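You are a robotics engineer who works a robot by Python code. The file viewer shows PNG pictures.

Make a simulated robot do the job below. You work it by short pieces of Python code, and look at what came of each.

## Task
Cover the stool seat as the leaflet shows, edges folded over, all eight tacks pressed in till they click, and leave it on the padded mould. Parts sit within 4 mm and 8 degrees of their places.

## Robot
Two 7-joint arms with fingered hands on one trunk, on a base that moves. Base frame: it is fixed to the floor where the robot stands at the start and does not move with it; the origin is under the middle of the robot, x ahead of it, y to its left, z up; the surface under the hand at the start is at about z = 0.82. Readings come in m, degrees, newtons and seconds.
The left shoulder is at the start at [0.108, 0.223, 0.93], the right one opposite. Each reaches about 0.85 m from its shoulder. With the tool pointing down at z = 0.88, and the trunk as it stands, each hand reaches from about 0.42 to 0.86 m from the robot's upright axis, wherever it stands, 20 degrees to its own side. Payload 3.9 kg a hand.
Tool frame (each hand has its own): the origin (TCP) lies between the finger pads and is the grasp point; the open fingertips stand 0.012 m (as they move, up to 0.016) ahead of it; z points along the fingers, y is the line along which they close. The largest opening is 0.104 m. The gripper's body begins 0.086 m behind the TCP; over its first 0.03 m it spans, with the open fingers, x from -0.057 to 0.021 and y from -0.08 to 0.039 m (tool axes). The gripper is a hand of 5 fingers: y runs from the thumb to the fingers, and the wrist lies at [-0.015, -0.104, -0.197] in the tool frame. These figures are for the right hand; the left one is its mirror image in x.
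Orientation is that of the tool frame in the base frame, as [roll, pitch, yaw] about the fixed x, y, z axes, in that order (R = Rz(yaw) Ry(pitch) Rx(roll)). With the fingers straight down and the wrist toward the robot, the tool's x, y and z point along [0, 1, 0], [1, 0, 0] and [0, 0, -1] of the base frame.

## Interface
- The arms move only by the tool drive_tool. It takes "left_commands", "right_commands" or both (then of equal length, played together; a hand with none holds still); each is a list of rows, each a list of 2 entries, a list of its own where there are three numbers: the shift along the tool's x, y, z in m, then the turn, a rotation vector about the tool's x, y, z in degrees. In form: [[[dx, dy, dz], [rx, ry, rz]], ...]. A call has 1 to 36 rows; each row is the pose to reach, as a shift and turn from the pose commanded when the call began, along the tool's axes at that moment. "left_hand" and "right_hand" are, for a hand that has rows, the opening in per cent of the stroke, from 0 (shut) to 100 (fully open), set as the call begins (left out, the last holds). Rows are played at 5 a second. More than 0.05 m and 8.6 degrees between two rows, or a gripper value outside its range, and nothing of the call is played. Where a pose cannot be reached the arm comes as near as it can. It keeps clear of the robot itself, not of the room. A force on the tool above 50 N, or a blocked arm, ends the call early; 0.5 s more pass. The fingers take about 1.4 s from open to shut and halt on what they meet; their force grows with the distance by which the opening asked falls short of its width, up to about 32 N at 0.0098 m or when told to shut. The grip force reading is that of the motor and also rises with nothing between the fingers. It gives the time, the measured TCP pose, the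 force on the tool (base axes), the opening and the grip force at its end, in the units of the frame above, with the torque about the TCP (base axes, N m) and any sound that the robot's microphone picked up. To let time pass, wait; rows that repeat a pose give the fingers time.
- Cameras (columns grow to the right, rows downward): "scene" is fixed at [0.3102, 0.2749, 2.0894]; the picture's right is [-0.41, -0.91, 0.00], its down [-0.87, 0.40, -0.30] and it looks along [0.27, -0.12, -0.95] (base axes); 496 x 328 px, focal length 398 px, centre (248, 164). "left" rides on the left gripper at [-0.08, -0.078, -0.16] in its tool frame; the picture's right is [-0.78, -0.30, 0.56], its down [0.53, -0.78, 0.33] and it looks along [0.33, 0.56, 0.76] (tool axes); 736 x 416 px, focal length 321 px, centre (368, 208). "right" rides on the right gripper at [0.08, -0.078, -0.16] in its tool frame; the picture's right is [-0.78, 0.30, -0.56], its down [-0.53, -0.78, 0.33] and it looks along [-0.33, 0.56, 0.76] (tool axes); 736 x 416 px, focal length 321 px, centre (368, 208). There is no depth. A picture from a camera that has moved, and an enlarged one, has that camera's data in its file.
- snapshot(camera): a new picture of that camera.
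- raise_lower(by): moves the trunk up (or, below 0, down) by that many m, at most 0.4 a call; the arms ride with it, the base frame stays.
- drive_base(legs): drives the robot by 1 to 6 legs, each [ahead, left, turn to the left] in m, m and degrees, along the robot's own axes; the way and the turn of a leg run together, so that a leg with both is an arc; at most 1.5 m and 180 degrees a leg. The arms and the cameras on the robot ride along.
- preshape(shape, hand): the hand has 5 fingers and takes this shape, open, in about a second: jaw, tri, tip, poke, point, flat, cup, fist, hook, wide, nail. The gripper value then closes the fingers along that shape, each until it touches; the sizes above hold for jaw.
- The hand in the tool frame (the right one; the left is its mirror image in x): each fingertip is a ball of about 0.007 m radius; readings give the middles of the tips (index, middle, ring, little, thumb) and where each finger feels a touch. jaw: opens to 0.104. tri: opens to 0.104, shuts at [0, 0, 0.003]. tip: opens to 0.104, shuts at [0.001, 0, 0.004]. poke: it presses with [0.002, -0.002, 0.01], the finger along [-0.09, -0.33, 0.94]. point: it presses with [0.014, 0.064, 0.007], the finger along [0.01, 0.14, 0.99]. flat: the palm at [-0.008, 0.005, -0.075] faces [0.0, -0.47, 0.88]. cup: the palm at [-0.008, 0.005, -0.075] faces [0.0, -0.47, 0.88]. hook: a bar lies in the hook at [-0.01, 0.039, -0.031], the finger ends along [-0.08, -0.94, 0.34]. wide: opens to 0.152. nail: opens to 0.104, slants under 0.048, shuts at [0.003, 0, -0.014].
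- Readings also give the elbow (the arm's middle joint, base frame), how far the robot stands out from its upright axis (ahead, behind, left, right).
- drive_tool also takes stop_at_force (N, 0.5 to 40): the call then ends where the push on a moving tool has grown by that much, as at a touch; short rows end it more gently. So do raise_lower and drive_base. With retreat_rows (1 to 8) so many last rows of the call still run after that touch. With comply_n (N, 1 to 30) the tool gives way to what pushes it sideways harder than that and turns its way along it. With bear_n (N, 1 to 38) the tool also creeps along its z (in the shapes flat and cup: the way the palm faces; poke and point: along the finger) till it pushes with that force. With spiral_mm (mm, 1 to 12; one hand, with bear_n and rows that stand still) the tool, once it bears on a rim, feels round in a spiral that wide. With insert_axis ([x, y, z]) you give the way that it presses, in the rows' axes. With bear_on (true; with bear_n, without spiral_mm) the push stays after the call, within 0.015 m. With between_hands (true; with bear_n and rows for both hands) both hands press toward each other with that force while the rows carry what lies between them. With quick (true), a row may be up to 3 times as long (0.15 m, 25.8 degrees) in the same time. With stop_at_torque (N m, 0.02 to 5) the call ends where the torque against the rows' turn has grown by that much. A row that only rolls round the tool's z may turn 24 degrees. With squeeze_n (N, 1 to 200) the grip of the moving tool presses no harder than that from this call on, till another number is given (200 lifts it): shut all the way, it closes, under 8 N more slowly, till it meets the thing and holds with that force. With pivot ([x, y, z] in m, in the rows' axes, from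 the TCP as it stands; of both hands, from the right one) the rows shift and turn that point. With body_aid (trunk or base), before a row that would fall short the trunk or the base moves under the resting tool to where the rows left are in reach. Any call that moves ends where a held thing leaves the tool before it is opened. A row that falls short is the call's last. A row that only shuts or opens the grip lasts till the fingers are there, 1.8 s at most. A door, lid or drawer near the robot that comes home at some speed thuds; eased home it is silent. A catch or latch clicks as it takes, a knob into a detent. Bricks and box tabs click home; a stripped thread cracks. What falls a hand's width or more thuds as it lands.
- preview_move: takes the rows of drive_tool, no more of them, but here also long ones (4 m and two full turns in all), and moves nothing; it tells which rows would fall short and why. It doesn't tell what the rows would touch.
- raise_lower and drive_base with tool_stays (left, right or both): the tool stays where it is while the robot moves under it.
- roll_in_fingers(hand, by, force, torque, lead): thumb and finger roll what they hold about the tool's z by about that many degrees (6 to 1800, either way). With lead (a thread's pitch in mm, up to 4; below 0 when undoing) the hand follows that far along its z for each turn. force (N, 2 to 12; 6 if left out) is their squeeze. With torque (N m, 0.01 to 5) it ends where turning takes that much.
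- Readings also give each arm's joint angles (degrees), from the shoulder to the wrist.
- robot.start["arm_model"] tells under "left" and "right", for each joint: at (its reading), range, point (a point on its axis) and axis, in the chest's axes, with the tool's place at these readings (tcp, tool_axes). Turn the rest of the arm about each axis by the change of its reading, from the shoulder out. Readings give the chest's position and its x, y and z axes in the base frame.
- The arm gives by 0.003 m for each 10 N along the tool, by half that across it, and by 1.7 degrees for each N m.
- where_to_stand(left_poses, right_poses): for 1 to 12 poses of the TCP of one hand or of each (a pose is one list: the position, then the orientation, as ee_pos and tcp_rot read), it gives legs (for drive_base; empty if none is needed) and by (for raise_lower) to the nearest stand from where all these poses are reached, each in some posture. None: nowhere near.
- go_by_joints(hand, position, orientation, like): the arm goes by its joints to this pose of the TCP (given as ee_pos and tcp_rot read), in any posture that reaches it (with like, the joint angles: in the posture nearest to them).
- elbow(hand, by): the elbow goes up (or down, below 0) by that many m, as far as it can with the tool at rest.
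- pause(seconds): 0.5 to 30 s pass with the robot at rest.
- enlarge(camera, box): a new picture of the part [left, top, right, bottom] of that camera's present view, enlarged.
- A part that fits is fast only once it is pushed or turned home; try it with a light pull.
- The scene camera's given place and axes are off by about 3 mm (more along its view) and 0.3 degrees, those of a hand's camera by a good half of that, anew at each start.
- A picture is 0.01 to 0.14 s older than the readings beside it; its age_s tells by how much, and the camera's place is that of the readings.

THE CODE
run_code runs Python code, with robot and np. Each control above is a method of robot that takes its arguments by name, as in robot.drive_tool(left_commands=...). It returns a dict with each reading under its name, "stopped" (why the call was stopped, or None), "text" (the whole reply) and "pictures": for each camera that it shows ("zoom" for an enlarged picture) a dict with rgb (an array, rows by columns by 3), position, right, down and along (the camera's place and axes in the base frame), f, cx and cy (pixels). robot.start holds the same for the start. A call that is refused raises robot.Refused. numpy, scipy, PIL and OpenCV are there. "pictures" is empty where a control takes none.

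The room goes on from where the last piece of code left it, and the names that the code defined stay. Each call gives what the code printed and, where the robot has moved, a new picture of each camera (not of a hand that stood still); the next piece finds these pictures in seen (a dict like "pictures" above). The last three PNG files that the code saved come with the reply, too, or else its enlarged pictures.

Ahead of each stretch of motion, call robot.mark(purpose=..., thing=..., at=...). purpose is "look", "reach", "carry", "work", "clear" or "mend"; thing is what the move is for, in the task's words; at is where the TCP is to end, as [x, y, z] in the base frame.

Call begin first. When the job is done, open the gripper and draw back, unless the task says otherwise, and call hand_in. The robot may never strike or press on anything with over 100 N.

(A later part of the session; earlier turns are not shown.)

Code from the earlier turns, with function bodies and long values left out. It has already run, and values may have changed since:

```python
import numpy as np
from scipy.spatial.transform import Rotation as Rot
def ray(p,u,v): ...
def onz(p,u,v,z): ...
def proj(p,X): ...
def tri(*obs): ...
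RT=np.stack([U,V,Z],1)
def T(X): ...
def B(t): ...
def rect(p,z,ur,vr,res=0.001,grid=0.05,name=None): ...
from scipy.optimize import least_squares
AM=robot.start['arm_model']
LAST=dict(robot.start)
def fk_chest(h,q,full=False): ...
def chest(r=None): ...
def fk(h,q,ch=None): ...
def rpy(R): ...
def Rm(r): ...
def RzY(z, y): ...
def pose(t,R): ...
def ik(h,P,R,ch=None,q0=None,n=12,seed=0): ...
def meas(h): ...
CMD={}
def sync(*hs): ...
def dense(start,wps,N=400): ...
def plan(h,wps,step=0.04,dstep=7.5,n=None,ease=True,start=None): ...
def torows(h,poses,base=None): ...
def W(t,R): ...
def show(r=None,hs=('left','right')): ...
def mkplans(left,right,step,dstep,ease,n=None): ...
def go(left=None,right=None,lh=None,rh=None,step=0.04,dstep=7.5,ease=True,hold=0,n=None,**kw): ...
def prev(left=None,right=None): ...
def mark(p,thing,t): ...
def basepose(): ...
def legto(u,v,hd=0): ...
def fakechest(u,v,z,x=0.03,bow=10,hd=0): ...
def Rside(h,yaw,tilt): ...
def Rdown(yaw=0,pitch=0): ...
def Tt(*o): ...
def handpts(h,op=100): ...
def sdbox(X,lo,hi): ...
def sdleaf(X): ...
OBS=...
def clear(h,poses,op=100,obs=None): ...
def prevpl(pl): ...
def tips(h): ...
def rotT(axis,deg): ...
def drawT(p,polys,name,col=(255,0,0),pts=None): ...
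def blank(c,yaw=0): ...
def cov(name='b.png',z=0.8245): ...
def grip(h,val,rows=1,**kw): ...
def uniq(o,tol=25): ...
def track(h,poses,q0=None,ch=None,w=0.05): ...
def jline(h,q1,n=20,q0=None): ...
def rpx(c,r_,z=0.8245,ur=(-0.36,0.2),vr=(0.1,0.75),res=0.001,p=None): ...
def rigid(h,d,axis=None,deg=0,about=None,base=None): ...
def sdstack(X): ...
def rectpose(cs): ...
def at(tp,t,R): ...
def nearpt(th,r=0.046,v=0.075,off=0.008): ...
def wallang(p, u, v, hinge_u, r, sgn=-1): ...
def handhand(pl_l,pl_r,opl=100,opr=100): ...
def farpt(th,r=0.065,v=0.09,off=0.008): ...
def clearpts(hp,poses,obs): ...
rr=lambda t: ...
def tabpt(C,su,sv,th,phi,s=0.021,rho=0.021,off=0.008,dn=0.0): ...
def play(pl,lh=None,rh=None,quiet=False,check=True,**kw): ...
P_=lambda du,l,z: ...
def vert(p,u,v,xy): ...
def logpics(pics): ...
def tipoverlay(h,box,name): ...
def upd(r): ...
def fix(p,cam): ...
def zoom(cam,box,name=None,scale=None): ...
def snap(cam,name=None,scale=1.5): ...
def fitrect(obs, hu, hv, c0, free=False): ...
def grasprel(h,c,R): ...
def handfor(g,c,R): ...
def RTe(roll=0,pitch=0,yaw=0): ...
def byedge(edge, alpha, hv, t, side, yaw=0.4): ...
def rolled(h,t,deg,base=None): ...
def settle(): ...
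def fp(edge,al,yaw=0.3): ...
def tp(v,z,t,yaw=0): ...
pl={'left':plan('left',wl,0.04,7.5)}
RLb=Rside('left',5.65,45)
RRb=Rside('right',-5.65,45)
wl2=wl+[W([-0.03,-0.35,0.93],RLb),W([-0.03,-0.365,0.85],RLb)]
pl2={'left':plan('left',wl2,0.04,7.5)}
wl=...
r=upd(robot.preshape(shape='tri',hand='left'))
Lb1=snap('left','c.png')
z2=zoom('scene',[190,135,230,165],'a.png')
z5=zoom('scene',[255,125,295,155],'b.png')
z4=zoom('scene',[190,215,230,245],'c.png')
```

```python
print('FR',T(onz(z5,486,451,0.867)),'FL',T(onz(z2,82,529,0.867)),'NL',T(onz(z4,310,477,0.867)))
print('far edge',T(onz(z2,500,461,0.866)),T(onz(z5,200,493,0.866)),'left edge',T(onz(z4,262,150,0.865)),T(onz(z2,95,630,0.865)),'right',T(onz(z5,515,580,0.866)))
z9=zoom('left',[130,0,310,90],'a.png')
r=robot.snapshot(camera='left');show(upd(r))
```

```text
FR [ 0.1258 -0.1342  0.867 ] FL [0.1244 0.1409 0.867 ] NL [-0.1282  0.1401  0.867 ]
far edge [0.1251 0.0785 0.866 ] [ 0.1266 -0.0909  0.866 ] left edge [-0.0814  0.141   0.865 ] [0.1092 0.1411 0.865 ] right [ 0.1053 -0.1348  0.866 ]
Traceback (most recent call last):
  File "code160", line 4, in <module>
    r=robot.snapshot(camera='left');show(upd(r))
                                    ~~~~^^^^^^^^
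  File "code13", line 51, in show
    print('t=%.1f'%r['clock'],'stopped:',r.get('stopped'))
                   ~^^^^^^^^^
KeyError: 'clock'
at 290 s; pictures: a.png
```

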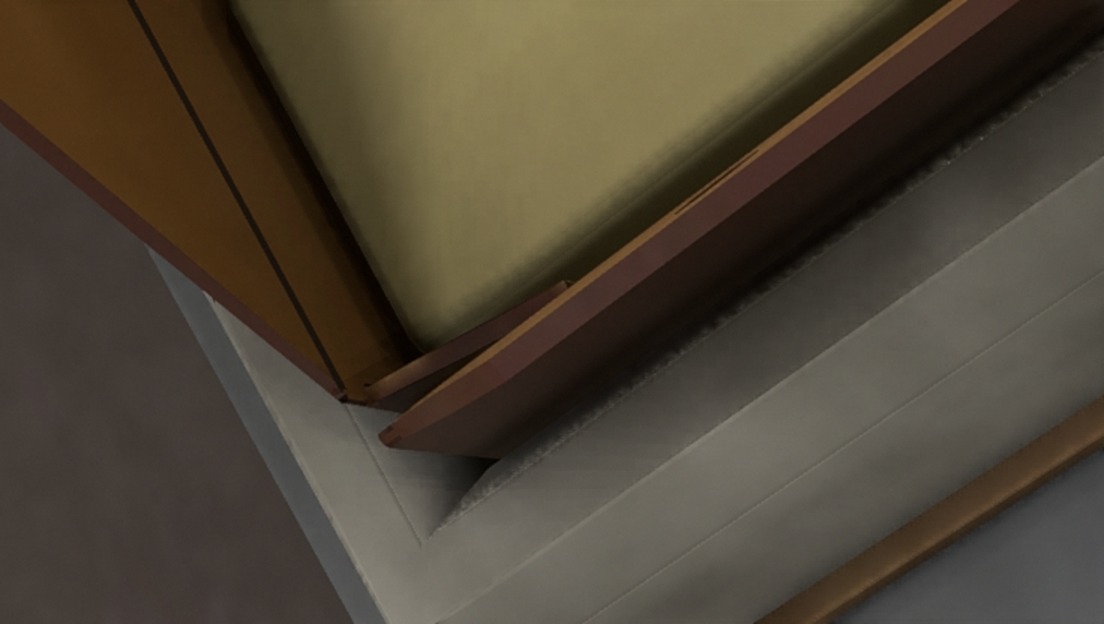

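```python
print(LAST.get('left_joint angles'), AM['left']['range'])
for yaw in (5.65,15,22):
  for t in (42,48):
    Rl=Rside('left',yaw,t)
    path=plan('left',[W([-0.03,-0.36,0.86],Rl),W([-0.03,-0.36,0.98],Rl),W([0,0.12,0.98],rotT([0,0,1],-5.65)@Rl),W([0,0.12,0.91],rotT([0,0,1],-5.65)@Rl)],0.04,7)
    tr=track('left',path);q=np.array([x[1] for x in tr]);e=np.array([x[0] for x in tr])
    print(yaw,t,'err',e.max().round(1),'at grasp',q[3].round(),'end',q[-1].round())
for t in (45,):
    Rr=Rside('right',-5.65,t)
    path=plan('right',[W([0,-0.63,0.86],Rr),W([0,-0.63,0.98],Rr),W([0,-0.12,0.98],rotT([0,0,1],-5.65)@Rr),W([0,-0.12,0.91],rotT([0,0,1],-5.65)@Rr)],0.04,7)
    tr=track('right',path);q=np.array([x[1] for x in tr]);e=np.array([x[0] for x in tr])
    print(t,'err',e.max().round(1),'at grasp',q[3].round(),'end',q[-1].round())
P={'FL':(809,232),'h_lf':(708,315),'h_ln':(546,396),'h_fl':(833,352),'h_fr':(940,544),'v2':(686,463),'v1':(745,560),'edge':(600,342)}
for k,p in P.items(): print(k,T(onz(Lb1,*p,0.846)))
```

```text
[119.1, 3.2, -112.6, 86.9, 117.3, -69.1, 174.0] [[-66.0, 170.0], [-23.0, 147.0], [-147.0, 147.0], [2.0, 144.0], [-164.0, 164.0], [-115.0, 115.0], [-172.0, 172.0]]
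5.65 42 err 0.0 at grasp [ 108.    4. -117.   87.  109.  -55.  170.] end [ 101.   66. -103.   83.  104.  -81.  105.]
5.65 48 err 0.0 at grasp [ 109.    0. -117.   84.  111.  -62.  170.] end [ 104.   64. -105.   86.  100.  -82.  110.]
15 42 err 0.0 at grasp [ 122.   -6. -134.   89.  130.  -39.  172.] end [ 106.   67. -109.   86.  105.  -77.  115.]
15 48 err 0.0 at grasp [ 121.   -8. -133.   85.  131.  -48.  172.] end [ 108.   65. -111.   88.  101.  -80.  120.]
22 42 err 0.0 at grasp [ 127.  -13. -142.   90.  144.  -32.  172.] end [ 109.   68. -114.   89.  105.  -75.  124.]
22 48 err 0.0 at grasp [ 126.  -15. -141.   85.  144.  -41.  172.] end [ 111.   65. -115.   90.  101.  -78.  128.]
45 err 0.0 at grasp [ 91.  66. -90.  82. -83.  86. -79.] end [ 98.   2. -98.  74. -81.  76. -19.]
FL [ 0.0989 -0.3413  0.846 ]
h_lf [ 0.0317 -0.364   0.846 ]
h_ln [-0.0871 -0.3747  0.846 ]
h_fl [ 0.0866 -0.412   0.846 ]
h_fr [ 0.0999 -0.5503  0.846 ]
v2 [-0.0197 -0.4516  0.846 ]
v1 [-0.012  -0.5314  0.846 ]
edge [-0.0362 -0.3541  0.846 ]
at 290 s; pictures: none, as the robot has not moved
```

```python
mark('reach','board',[-0.004,-0.64,0.86])
r=upd(robot.preshape(shape='tri',hand='right'));sync()
print(LAST['right_fingertips'])
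RLb=Rside('left',-1,50);RRb=Rside('right',-8,50)
ax=np.array([-np.sin(np.radians(5.65)),np.cos(np.radians(5.65)),0])
eL=np.array([-0.030,-0.3535,0]);eR=np.array([-0.0042,-0.6326,0])
tm=[0,0.031,0.004]
wl=[at(tm,eL+0.028*ax+[0,0,0.90],RLb),at(tm,eL+0.019*ax+[0,0,0.86],RLb),at(tm,eL+0.014*ax+[0,0,0.838],RLb)]
wr=[at(tm,eR-0.028*ax+[0,0,0.90],RRb),at(tm,eR-0.019*ax+[0,0,0.86],RRb),at(tm,eR-0.014*ax+[0,0,0.838],RRb)]
pl=mkplans(wl,wr,0.016,4,True)
handhand(pl['left'],pl['right'],45,45)
r=play(pl,lh=45,rh=45)
print(tips('left'),tips('right'));print(LAST['left_fingertips'],LAST['right_fingertips'])
Lb2=snap('left','a.png');Rb2=snap('right','b.png')
```

```text
[[0.0078, 0.0557, 0.0042], [-0.008, 0.058, 0.0035], [-0.0254, -0.0067, -0.0499], [-0.0362, -0.0084, -0.057], [0.0004, -0.0591, 0.0023]]
hand-hand (0.2019, 8, [-0.0, -0.03, 0.003], [0.0, -0.03, 0.003])
t=293.4 stopped: None
  left T [-0.0308 -0.3601  0.8619] dcmd [0.9 0.7 0.9] 0.4deg F [0.1 1.2 0.3] M [-0.03 -0.01  0.01] w 0.0459 g 0.0 q [ 107   -2 -118   82  109  -62  164]
  right T [-0.0059 -0.6248  0.8641] dcmd [-0.2  0.7  3.1] 0.2deg F [0.4 1.5 0.5] M [ 0.04 -0.02  0.01] w 0.0464 g 0.1 q [ 86  67 -91  87 -90  82 -77]
  > left joints allow a turn about the tool's z of: [140.0, -50.0]
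  > right joints allow a turn about the tool's z of: [70.0, -70.0]
[[-0.0211 -0.339   0.8391]
 [-0.0395 -0.3394  0.8397]
 [-0.0553 -0.3294  0.9093]
 [-0.0667 -0.3259  0.9154]
 [-0.0311 -0.3857  0.8792]] [[ 0.0059 -0.6441  0.8414]
 [-0.0116 -0.6467  0.8417]
 [-0.0261 -0.6587  0.9105]
 [-0.038  -0.664   0.9162]
 [-0.0093 -0.5993  0.8816]]
[[-0.0094, 0.0309, 0.004], [0.009, 0.03, 0.004], [0.025, -0.0069, -0.0558], [0.0365, -0.0082, -0.0626], [-0.0001, -0.0308, 0.003]] [[0.0091, 0.0304, 0.0042], [-0.0086, 0.0304, 0.0039], [-0.0247, -0.006, -0.0553], [-0.0372, -0.0069, -0.062], [0.0002, -0.031, 0.0031]]
at 293 s; pictures: scene, right, left, a.png, b.png
```

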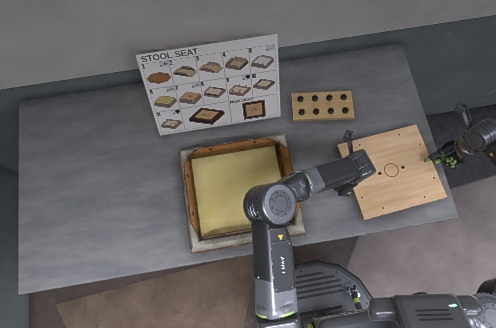

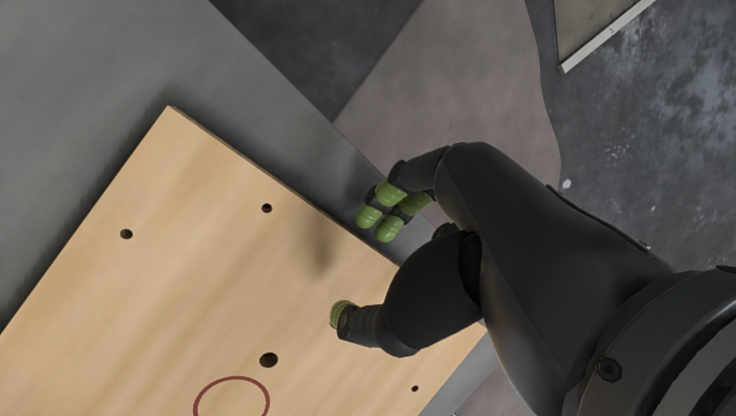

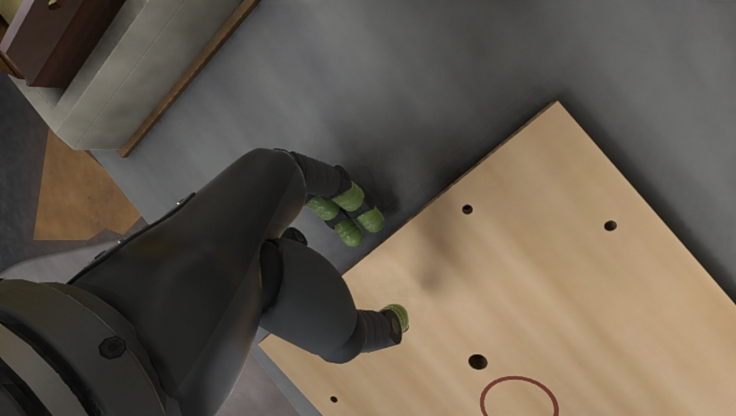

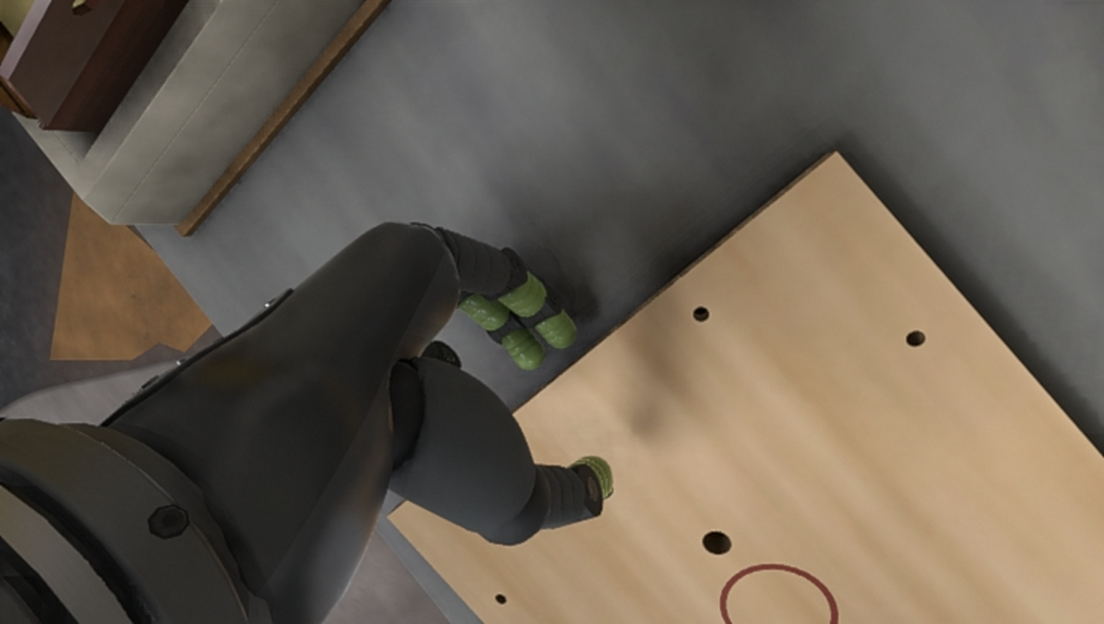

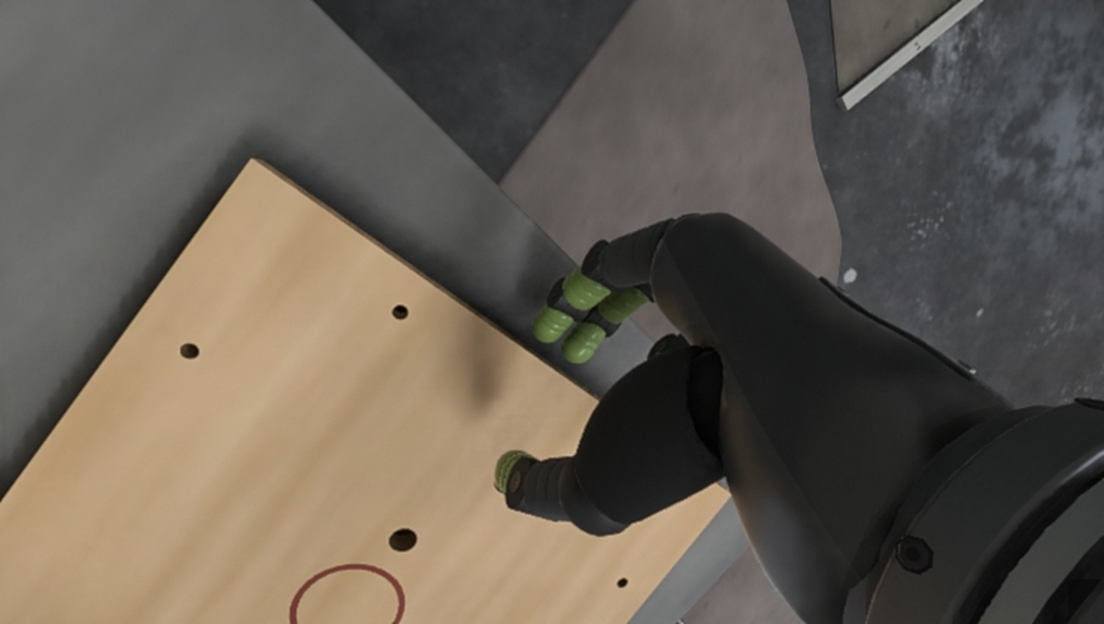

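```python
def fitpts(obs,c0,yaw0=0,fixrp=False,quiet=False):
    # obs: (pic,u,v,(x,y[,z])) model points
    def f(x):
        R=Rot.from_rotvec(x[3:6]).as_matrix();e=[]
        for p,u,v,m in obs:
            Xb=B(x[:3]+R@np.array([m[0],m[1],m[2] if len(m)>2 else 0]));d=np.linalg.norm(Xb-p['position']);e+=list((proj(p,Xb)-[u,v])*d/p['f']*1000)
        if fixrp: e+=list(x[3:5]*1e4)
        return np.array(e)
    s=least_squares(f,np.r_[c0,0,0,np.radians(yaw0)]);R=Rot.from_rotvec(s.x[3:6]).as_matrix()
    if not quiet: print('centre',s.x[:3],'rpy',Rot.from_matrix(R).as_euler('xyz',degrees=True).round(2),'res',np.round(s.fun,1))
    return s.x[:3],R
HU,HV=0.1295,0.140
oL=[(Lb2,835,152,(HU,HV)),(Lb2,701,314,(0.06,0.124)),(Lb2,915,339,(0.11,0.07)),(Lb2,716,543,(0,0.04)),(Lb2,501,599,(-0.11,0.07)),(Lb2,388,517,(-HU,HV))]
oR=[(Rb2,252,159,(HU,-HV)),(Rb2,400,312,(0.06,-0.124)),(Rb2,190,351,(0.11,-0.07)),(Rb2,403,539,(0,-0.04)),(Rb2,622,582,(-0.11,-0.07))]
for o in(oL,oR):
    fitpts(o,[-0.017,-0.493,0.846],5.6);c,R=fitpts(o,[-0.017,-0.493,0.846],5.6,True);print(c+R@[0,HV,0],c+R@[0,-HV,0])
z=tipoverlay('left',[280,160,440,260],'a.png');z=tipoverlay('right',[300,160,460,260],'b.png')
```

```text
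centre [-0.016  -0.4961  0.8443] rpy [-0.17 -0.09  5.65] res [-0.  -0.1 -0.1 -0.  -0.2  0.2  0.4  0.2  0.4  0.  -0.5 -0.3]
centre [-0.016  -0.4962  0.8439] rpy [-0.   -0.    5.62] res [ 0.1  0.  -0.  -0.  -0.3  0.2  0.5 -0.   0.5 -0.  -0.6 -0.2 -0.  -0. ]
[-0.0297 -0.3568  0.8439] [-0.0023 -0.6355  0.8439]
centre [-0.0182 -0.4924  0.8445] rpy [-0.41  0.17  5.81] res [-0.1 -0.2 -0.1 -0.1  0.3  0.1 -0.   0.2 -0.1 -0. ]
centre [-0.0182 -0.4925  0.8451] rpy [-0.    0.    5.79] res [-0.  -0.3  0.  -0.2  0.2  0.2  0.   0.4 -0.2 -0.2 -0.   0. ]
[-0.0323 -0.3532  0.8451] [-0.0041 -0.6318  0.8451]
at 293 s; pictures: a.png, b.png
```

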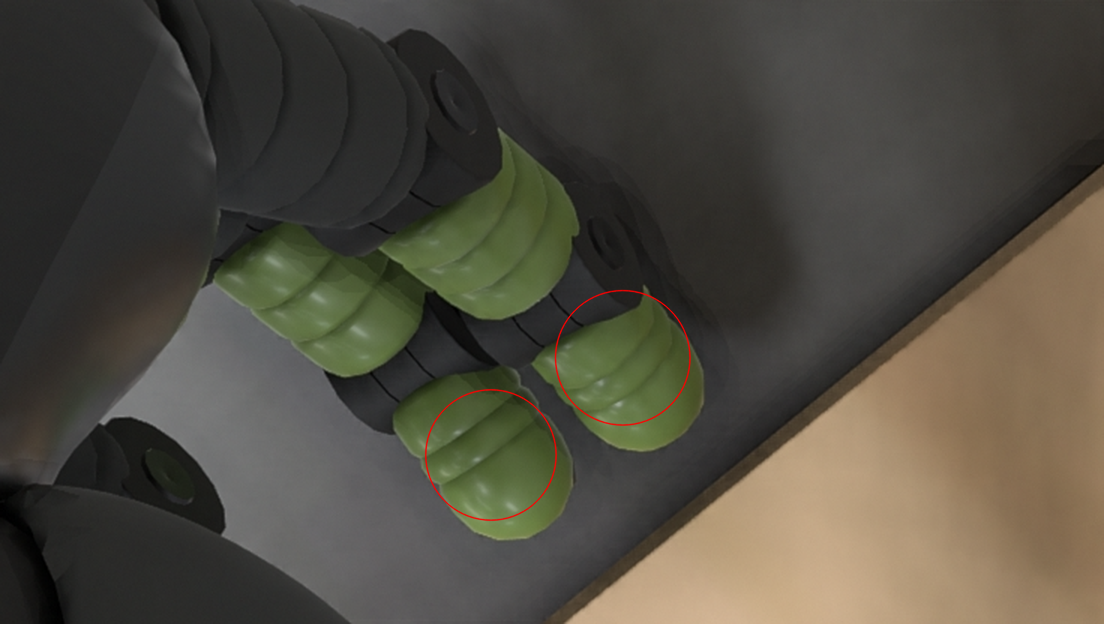

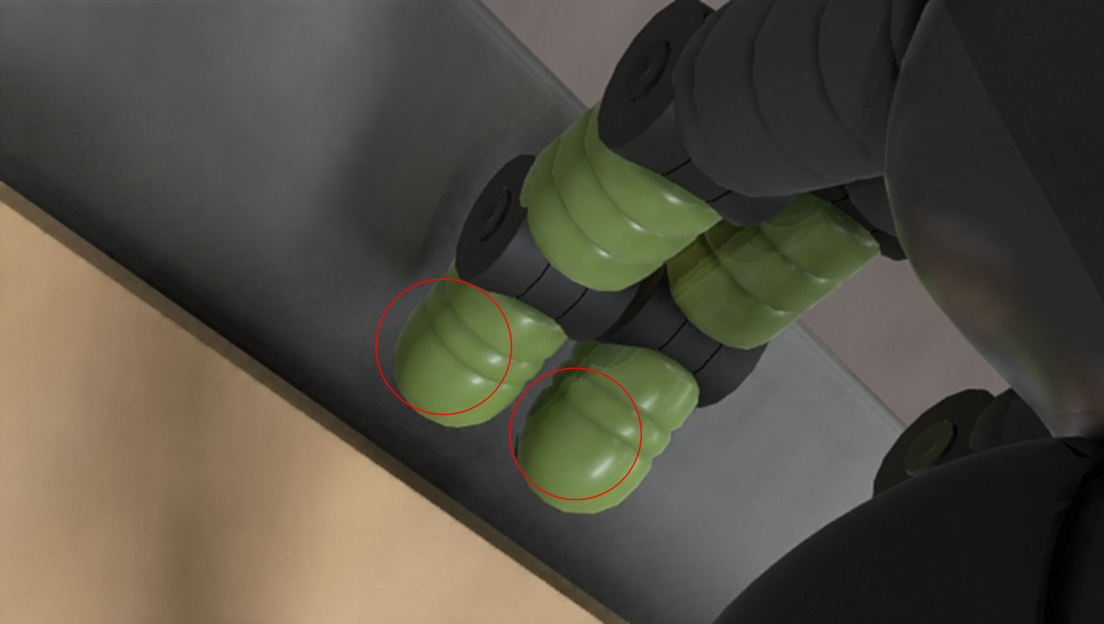

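```python
sync()
eL=np.array([-0.0305,-0.3545,0]);eR=np.array([-0.0040,-0.6322,0])
tm=[0,0.0304,0.004]
def bl(d,z,t=50): return at(tm,eL+d*ax+[0,0,z],Rside('left',-1,t))
def br(d,z,t=50): return at(tm,eR-d*ax+[0,0,z],Rside('right',-8,t))
wl=[bl(0.012,0.833),bl(0.011,0.8298),bl(0.007,0.8296),bl(0.0045,0.8296)]
wr=[br(0.012,0.833),br(0.011,0.8298),br(0.007,0.8296),br(0.0045,0.8296)]
mark('reach','board',T(wr[-1][0]))
r=play({'left':wl+[wl[-1]],'right':wr+[wr[-1]]},stop_at_force=8)
print(tips('left')[:2],tips('right')[:2])
z=zoom('left',[280,160,440,260],'a.png');z=zoom('right',[300,160,460,260],'b.png')
```

```text
t=294.8 stopped: None
  left T [-0.0314 -0.3695  0.8541] dcmd [-0.1  1.2  1.9] 0.4deg F [-0.1 -0.  -0.2] M [-0.01  0.02  0.01] w 0.046 g 0.1 q [ 102   -2 -114   80  104  -65  166]
  right T [-0.0058 -0.6164  0.8511] dcmd [ 0.6 -0.3 -1.1] 0.3deg F [-0.  -0.2 -0.1] M [-0.03 -0.01  0.01] w 0.0466 g 0.0 q [ 87  66 -93  88 -89  79 -77]
  > left joints allow a turn about the tool's z of: [140.0, -60.0]
  > right joints allow a turn about the tool's z of: [70.0, -70.0]
[[-0.0218 -0.3487  0.831 ]
 [-0.0402 -0.3491  0.8317]] [[ 0.0062 -0.6355  0.8284]
 [-0.0113 -0.6382  0.8286]]
at 295 s; pictures: scene, right, left, a.png, b.png
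```

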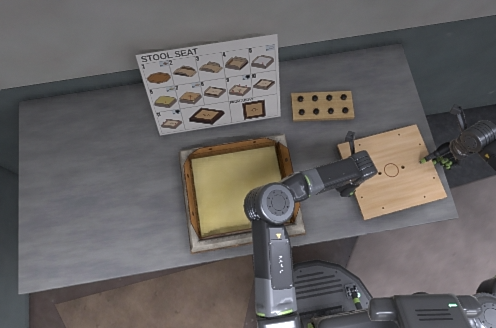

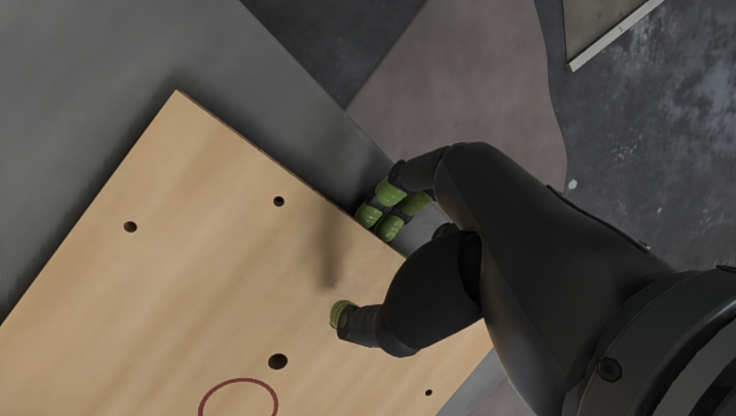

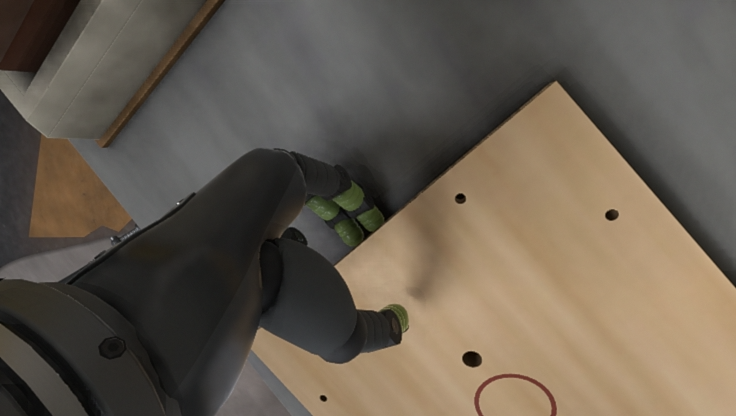

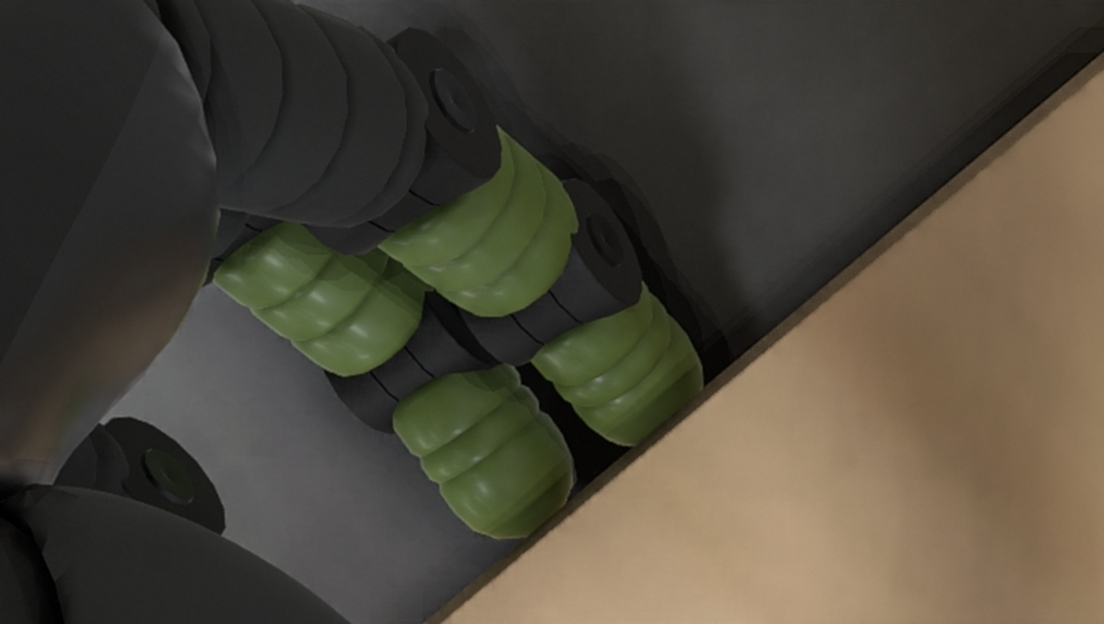

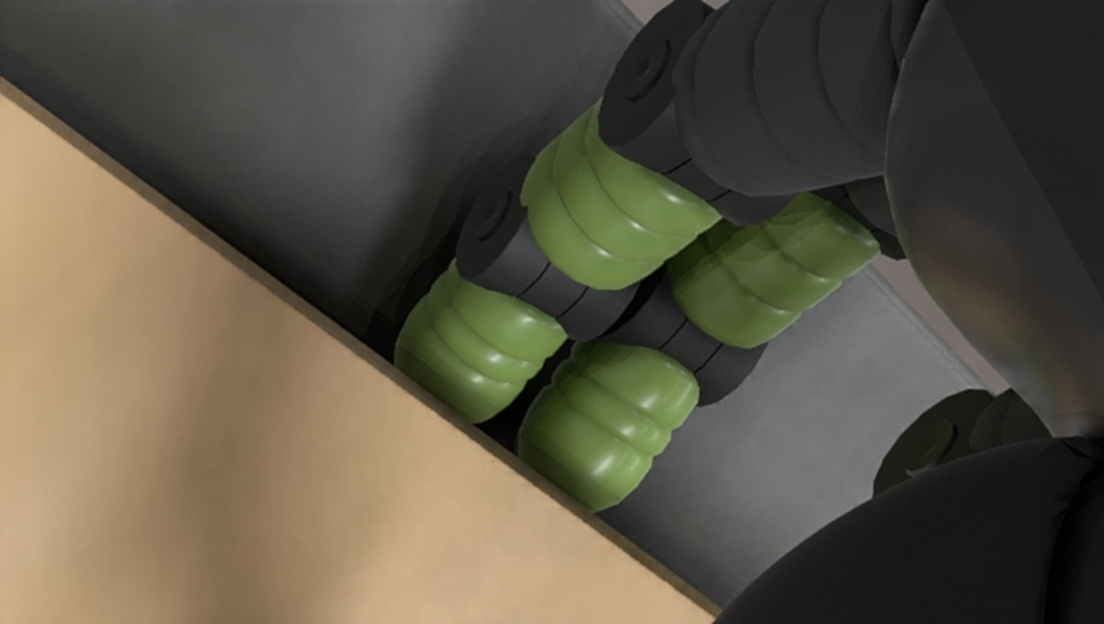

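```python
wl=[bl(0.0045,0.8270),bl(0.0035,0.8255),bl(0.000,0.8255)]
wr=[br(0.0045,0.8285),br(0.0040,0.8278),br(0.001,0.8278)]
mark('reach','board',T(wr[-1][0]))
r=play({'left':wl+[wl[-1]],'right':wr+[wr[-1]]},stop_at_force=8)
print(tips('left')[:2],tips('right')[:2])
z=zoom('left',[280,160,440,260],'a.png');z=zoom('right',[300,160,460,260],'b.png')
```

```text
t=295.9 stopped: None
  left T [-0.0319 -0.3752  0.8509] dcmd [-1.1  0.   2.8] 0.3deg F [-0.1  1.4  1.5] M [0.12 0.02 0.01] w 0.0464 g 0.1 q [ 100   -2 -111   79  101  -68  166]
  right T [-0.0062 -0.615   0.8498] dcmd [ 0.6 -2.3 -0.6] 0.4deg F [ 0.5 -0.9  4.7] M [-0.16  0.03 -0.02] w 0.0467 g 0.1 q [ 87  66 -93  88 -90  79 -76]
  > left_touch: [[-0.0068, 0.0302, 0.0062], [0.0086, 0.0491, -0.0005], -, -, -]
  > right_touch: [[0.0039, 0.0328, 0.0124], [-0.0092, 0.0478, -0.0014], -, -, -]
  > left joints allow a turn about the tool's z of: [150.0, -60.0]
  > right joints allow a turn about the tool's z of: [70.0, -70.0]
[[-0.0223 -0.3543  0.8279]
 [-0.0407 -0.3546  0.8286]] [[ 0.0062 -0.633   0.827 ]
 [-0.0116 -0.6368  0.8273]]
at 296 s; pictures: scene, left, a.png, b.png
```

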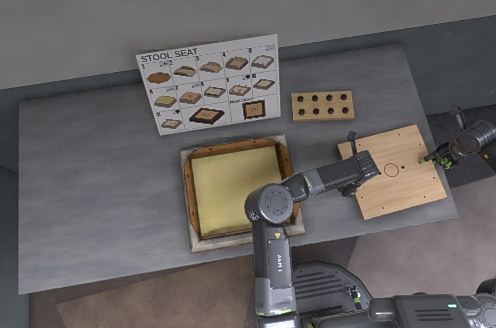

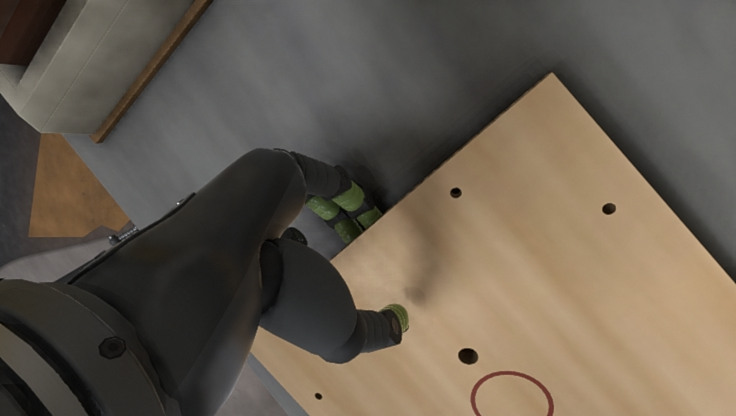

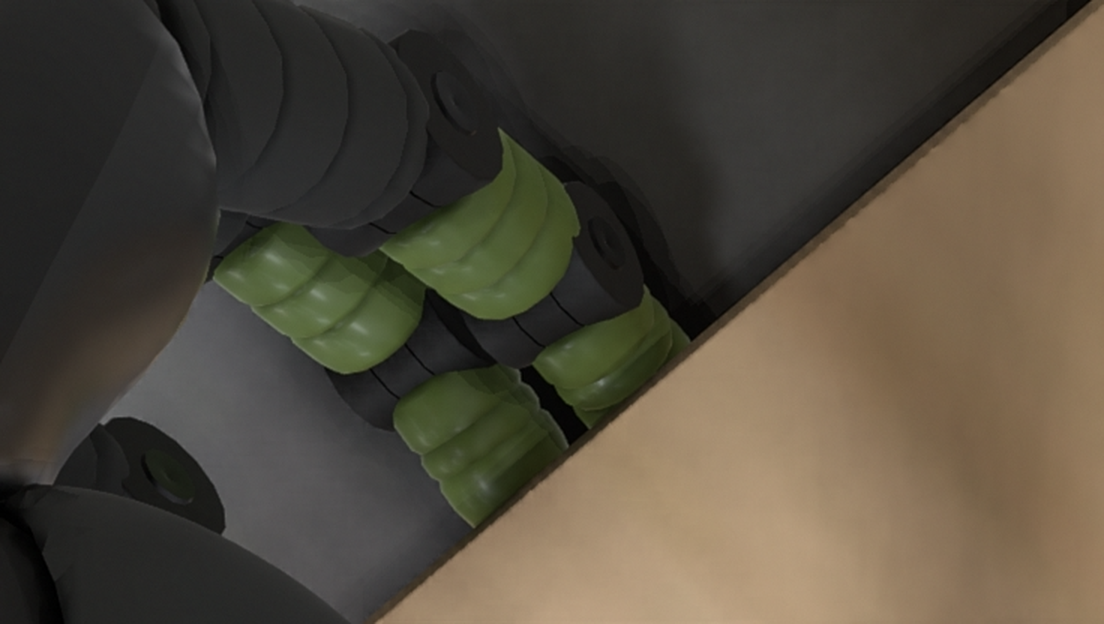

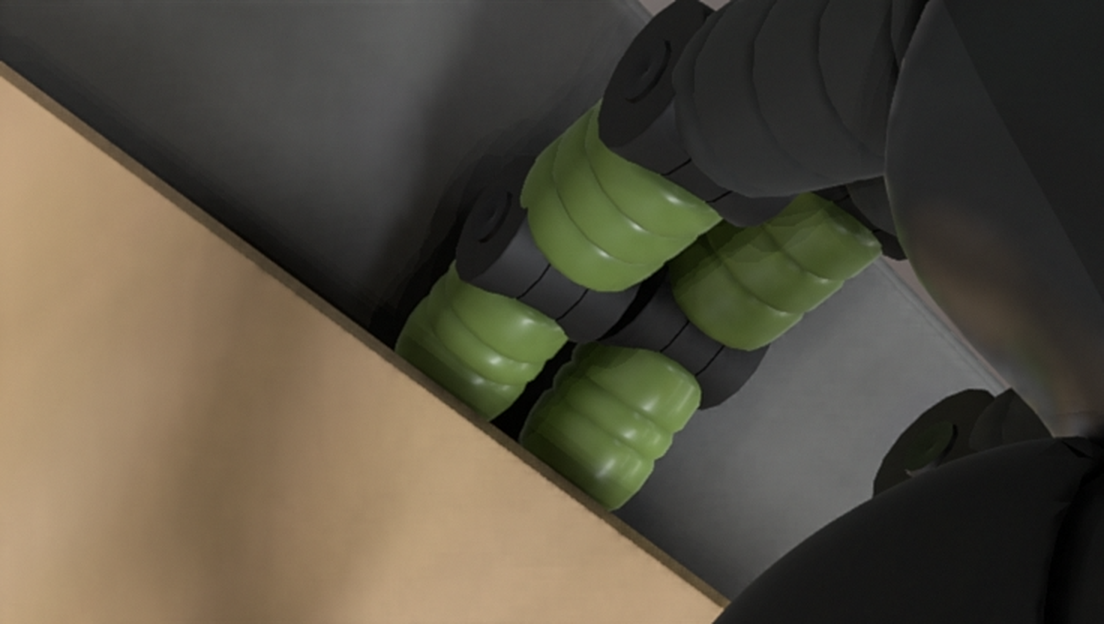

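```python
wl=[bl(-0.003,0.8258),bl(-0.006,0.8262),bl(-0.009,0.8266),bl(-0.011,0.827)]
wr=[br(-0.003,0.8283),br(-0.007,0.8287),br(-0.0105,0.829),br(-0.013,0.8293)]
mark('reach','board',T(wr[-1][0]))
r=play({'left':wl+[wl[-1]],'right':wr+[wr[-1]]},stop_at_force=14)
print(tips('left')[:2],tips('right')[:2])
Lb3=snap('left','a.png');Rb3=snap('right','b.png')
```

```text
t=297.4 stopped: None
  left T [-0.0306 -0.3832  0.852 ] dcmd [-0.8  3.   2.4] 0.3deg F [-0.3  3.3  0.1] M [ 0.03 -0.04  0.05] w 0.0472 g 0.0 q [  96   -2 -105   77   96  -73  167]
  right T [-0.007  -0.602   0.8516] dcmd [ 1.2 -3.3 -0.3] 0.3deg F [-0.8 -3.4 -0.5] M [-0.04  0.04 -0.01] w 0.0465 g 0.0 q [ 87  65 -93  90 -90  80 -73]
  > left_touch: [[-0.008, 0.0338, -0.0008], -, -, -, -]
  > right_touch: [[0.0079, 0.0329, -0.002], -, -, -, -]
  > left joints allow a turn about the tool's z of: [360.0, -50.0]
  > right joints allow a turn about the tool's z of: [80.0, -70.0]
[[-0.0227 -0.3611  0.8281]
 [-0.0383 -0.3624  0.8297]] [[ 0.0045 -0.6217  0.8288]
 [-0.0129 -0.6243  0.8284]]
at 297 s; pictures: scene, right, left, a.png, b.png
```

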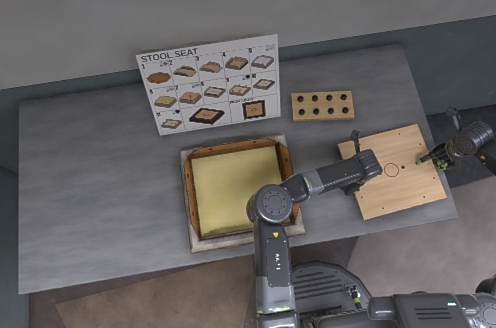

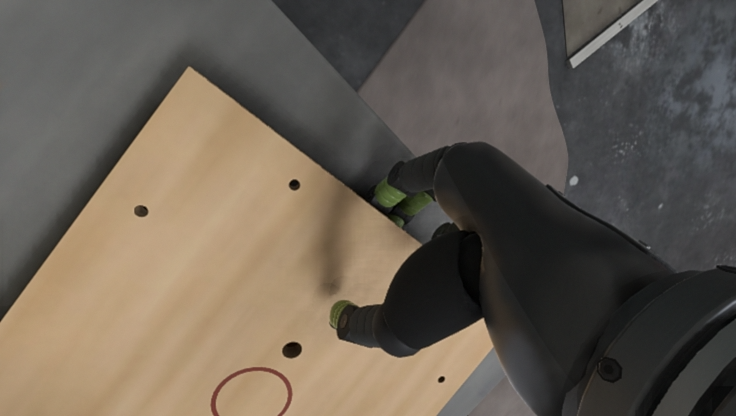

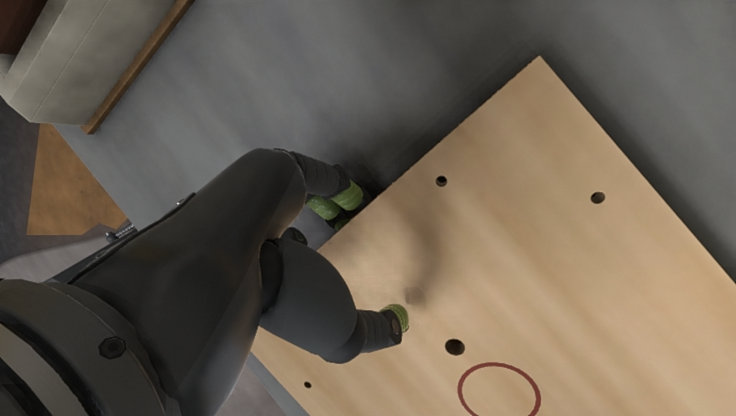

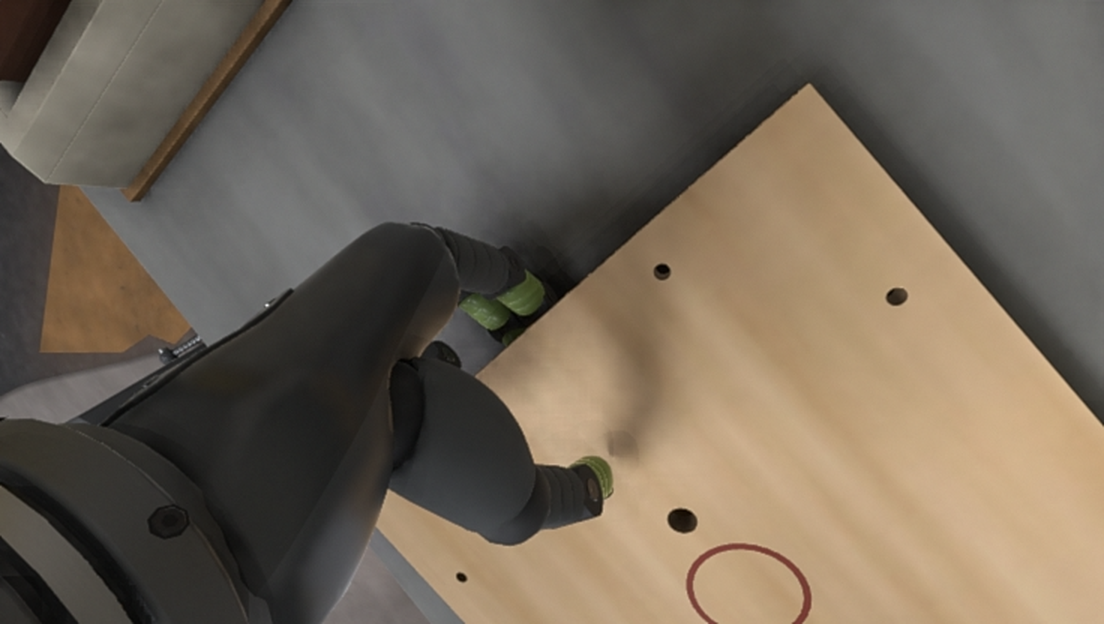

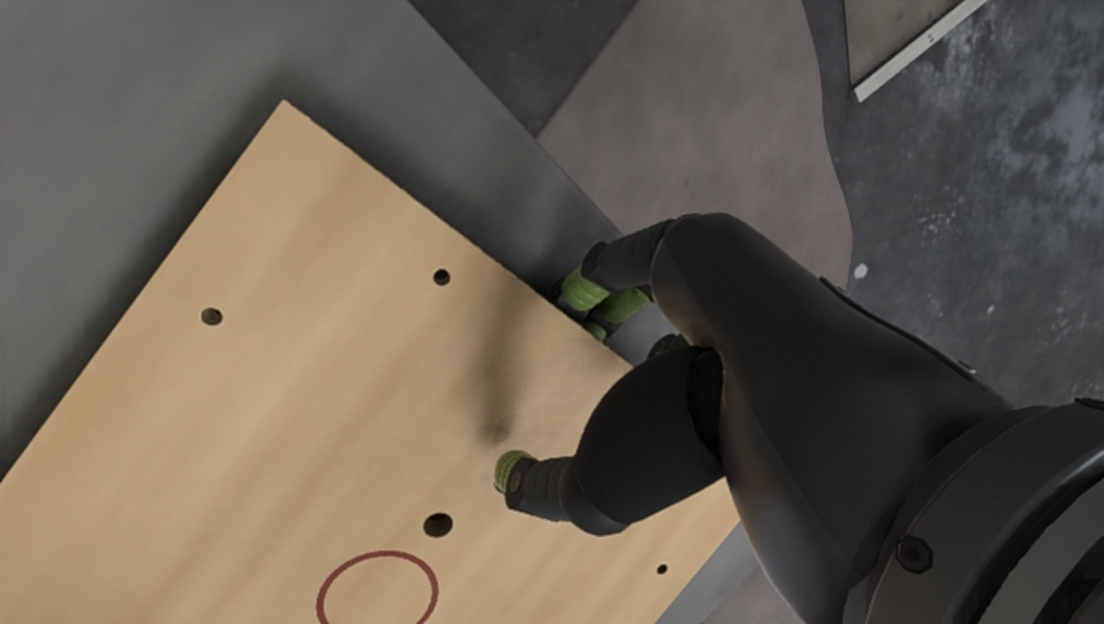

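```python
r=play({'left':[CMD['left']]*3,'right':[CMD['right']]*3},lh=0,rh=0,squeeze_n=12)
print(tips('left')[[0,1,4]],tips('right')[[0,1,4]])
Lb3=snap('left','a.png');Rb3=snap('right','b.png')
```

```text
t=300.8 stopped: None
  left T [-0.0307 -0.3834  0.8517] dcmd [-0.9  2.7  2.1] 0.7deg F [-0.4  3.2 -0.1] M [-0.28  0.03  0.08] w 0.0257 g 12.2 q [  96   -2 -105   77   96  -72  167]
  right T [-0.0071 -0.6012  0.8496] dcmd [ 1.1 -2.5 -2.3] 0.4deg F [ 0.5 -2.7 -0.1] M [ 0.29  0.05 -0.06] w 0.0248 g 12.5 q [ 87  65 -93  90 -90  79 -74]
  > left_mean force: [0.5, 2.27, -0.22]
  > left_touch: [[-0.0095, 0.034, -0.0104], [0.0089, 0.025, -0.0017], -, -, [0.0002, -0.0028, 0.0079]]
  > right_mean force: [-0.26, -2.88, 0.36]
  > right_touch: [[0.0096, 0.0326, -0.0106], [-0.0083, 0.0227, -0.0009], -, -, [-0.0016, -0.0056, 0.0078]]
  > left joints allow a turn about the tool's z of: [360.0, -50.0]
  > right joints allow a turn about the tool's z of: [80.0, -70.0]
[[-0.0228 -0.3614  0.8276]
 [-0.04   -0.3665  0.8319]
 [-0.0311 -0.388   0.8537]] [[ 0.0038 -0.62    0.8278]
 [-0.0133 -0.6181  0.8314]
 [-0.0086 -0.5947  0.8528]]
at 301 s; pictures: scene, right, left, a.png, b.png
```

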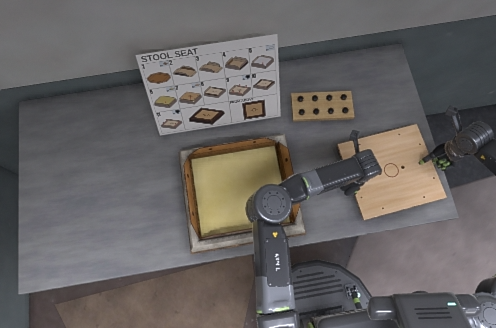

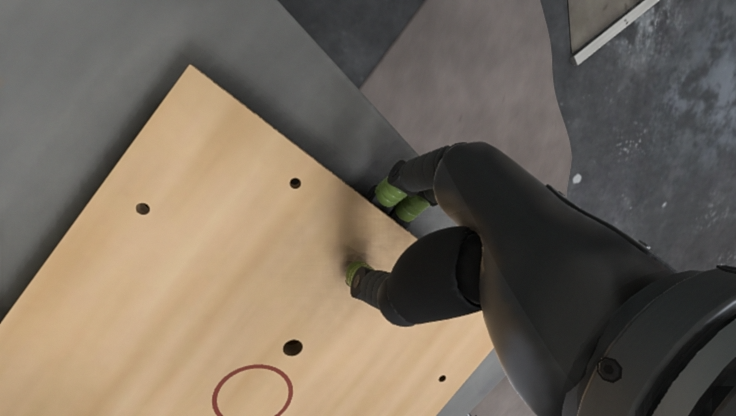

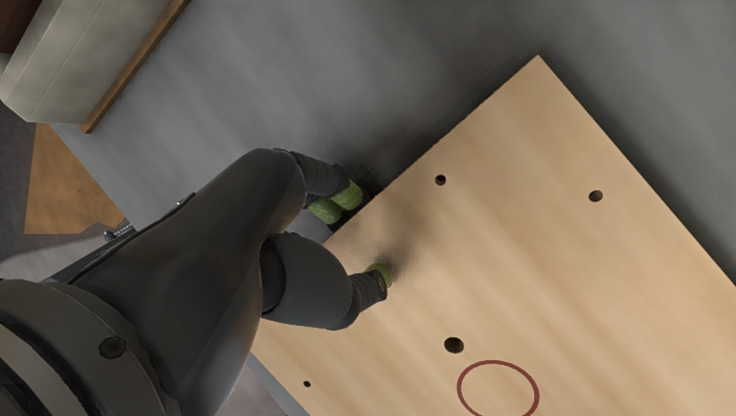

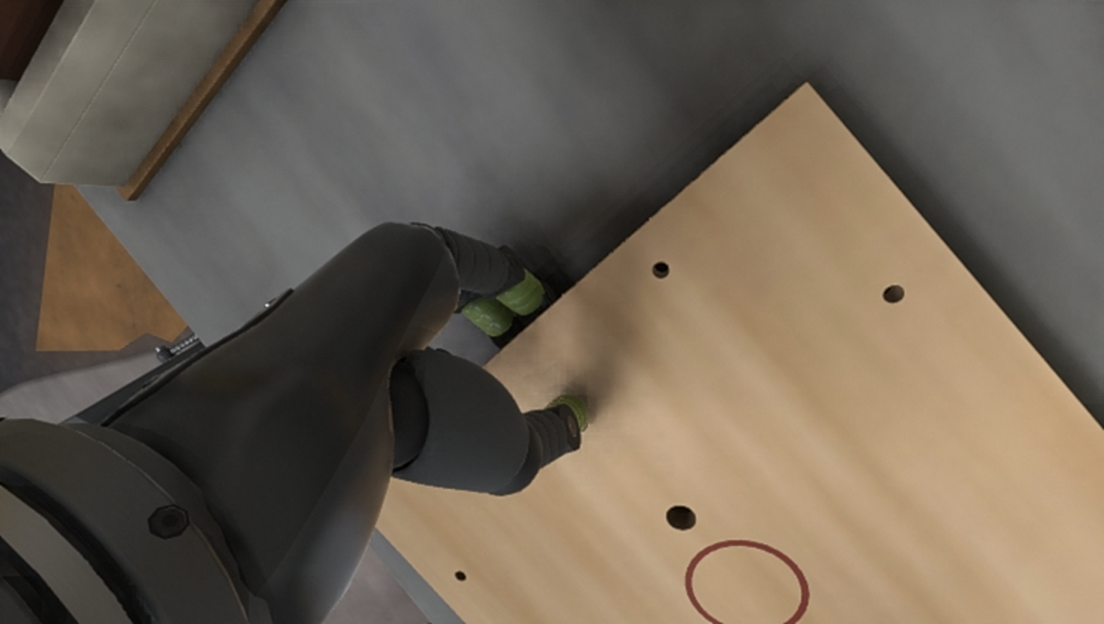

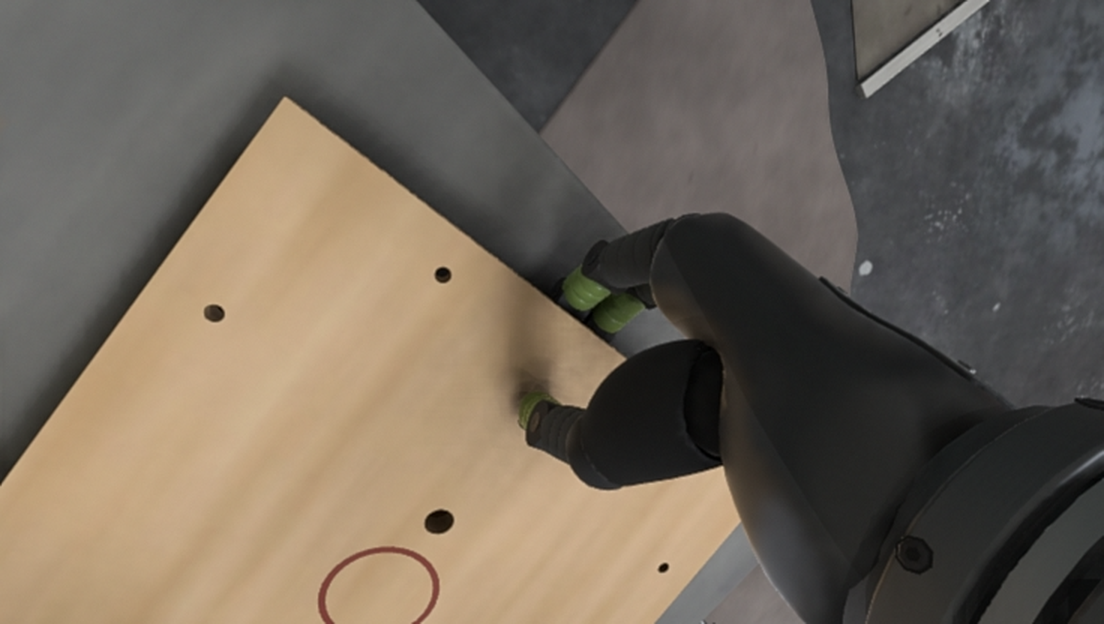

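```python
def both(d,axis=None,deg=0,about=None):
    return rigid('left',d,axis,deg,about),rigid('right',d,axis,deg,about)
def goboth(lst,step=0.03,dstep=5,**kw):
    # lst of (d,rotvec deg,about): same rigid motion for both hands, eased, shared timing
    base={h:CMD[h] for h in('left','right')}
    D=np.array([[0,0,0,0,0,0]]+[list(d)+list(rv) for d,rv in lst],float)
    about=kw.pop('about')
    from scipy.interpolate import PchipInterpolator
    s=np.r_[0,np.cumsum(np.maximum(np.linalg.norm(np.diff(D[:,:3],axis=0),axis=1)/step,np.linalg.norm(np.diff(D[:,3:],axis=0),axis=1)/dstep)+1e-6)]
    n=int(np.ceil(s[-1]+(2 if s[-1]>1.5 else 0)));w=np.ones(n)
    if n>=5: w[0]=0.35;w[1]=0.75;w[-2]=0.65;w[-1]=0.25
    X=PchipInterpolator(s,D)(np.cumsum(w)/w.sum()*s[-1])
    pl={}
    for h in base:
        pl[h]=[rigid(h,x[:3],x[3:] if np.linalg.norm(x[3:])>1e-9 else None,np.linalg.norm(x[3:]),about,base[h]) for x in X]
    if kw.pop('dry',False): return pl
    return play(pl,**kw)
cB=np.array([-0.017,-0.4935,0.846])
mark('carry','board',T(CMD['right'][0])+[0,0.02,0.125])
r=goboth([([0,0,0.03],[0,0,0]),([0.002,0.005,0.09],[0,0,-0.5]),([0.004,0.02,0.125],[0,0,-1.5])],step=0.02,about=cB)
Lb3=snap('left','a.png');Rb3=snap('right','b.png')
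```

```text
t=303.0 stopped: None
  left T [-0.0236 -0.3645  0.9743] dcmd [-0.6  1.3 -0.3] 0.7deg F [ 0.6  3.8 -2. ] M [-0.22 -0.03  0.03] w 0.0269 g 12.4 q [106   3 -95  80 103 -84 163]
  right T [-0.0072 -0.5821  0.9749] dcmd [-0.3 -3.2 -2. ] 0.3deg F [-0.5 -3.3 -2.8] M [ 0.3   0.04 -0.08] w 0.0251 g 12.6 q [ 98  65 -86  93 -85  96 -67]
  > left_touch: [[-0.0103, 0.0343, -0.0096], [0.0089, 0.0247, -0.0016], -, -, [-0.0016, -0.0039, 0.0083]]
  > right_touch: [[0.0098, 0.0326, -0.0103], [-0.0095, 0.0228, -0.0009], -, -, [0.0005, -0.005, 0.0079]]
  > left joints allow a turn about the tool's z of: [360.0, -50.0]
  > right joints allow a turn about the tool's z of: [80.0, -90.0]
at 303 s; pictures: scene, right, left, a.png, b.png
```

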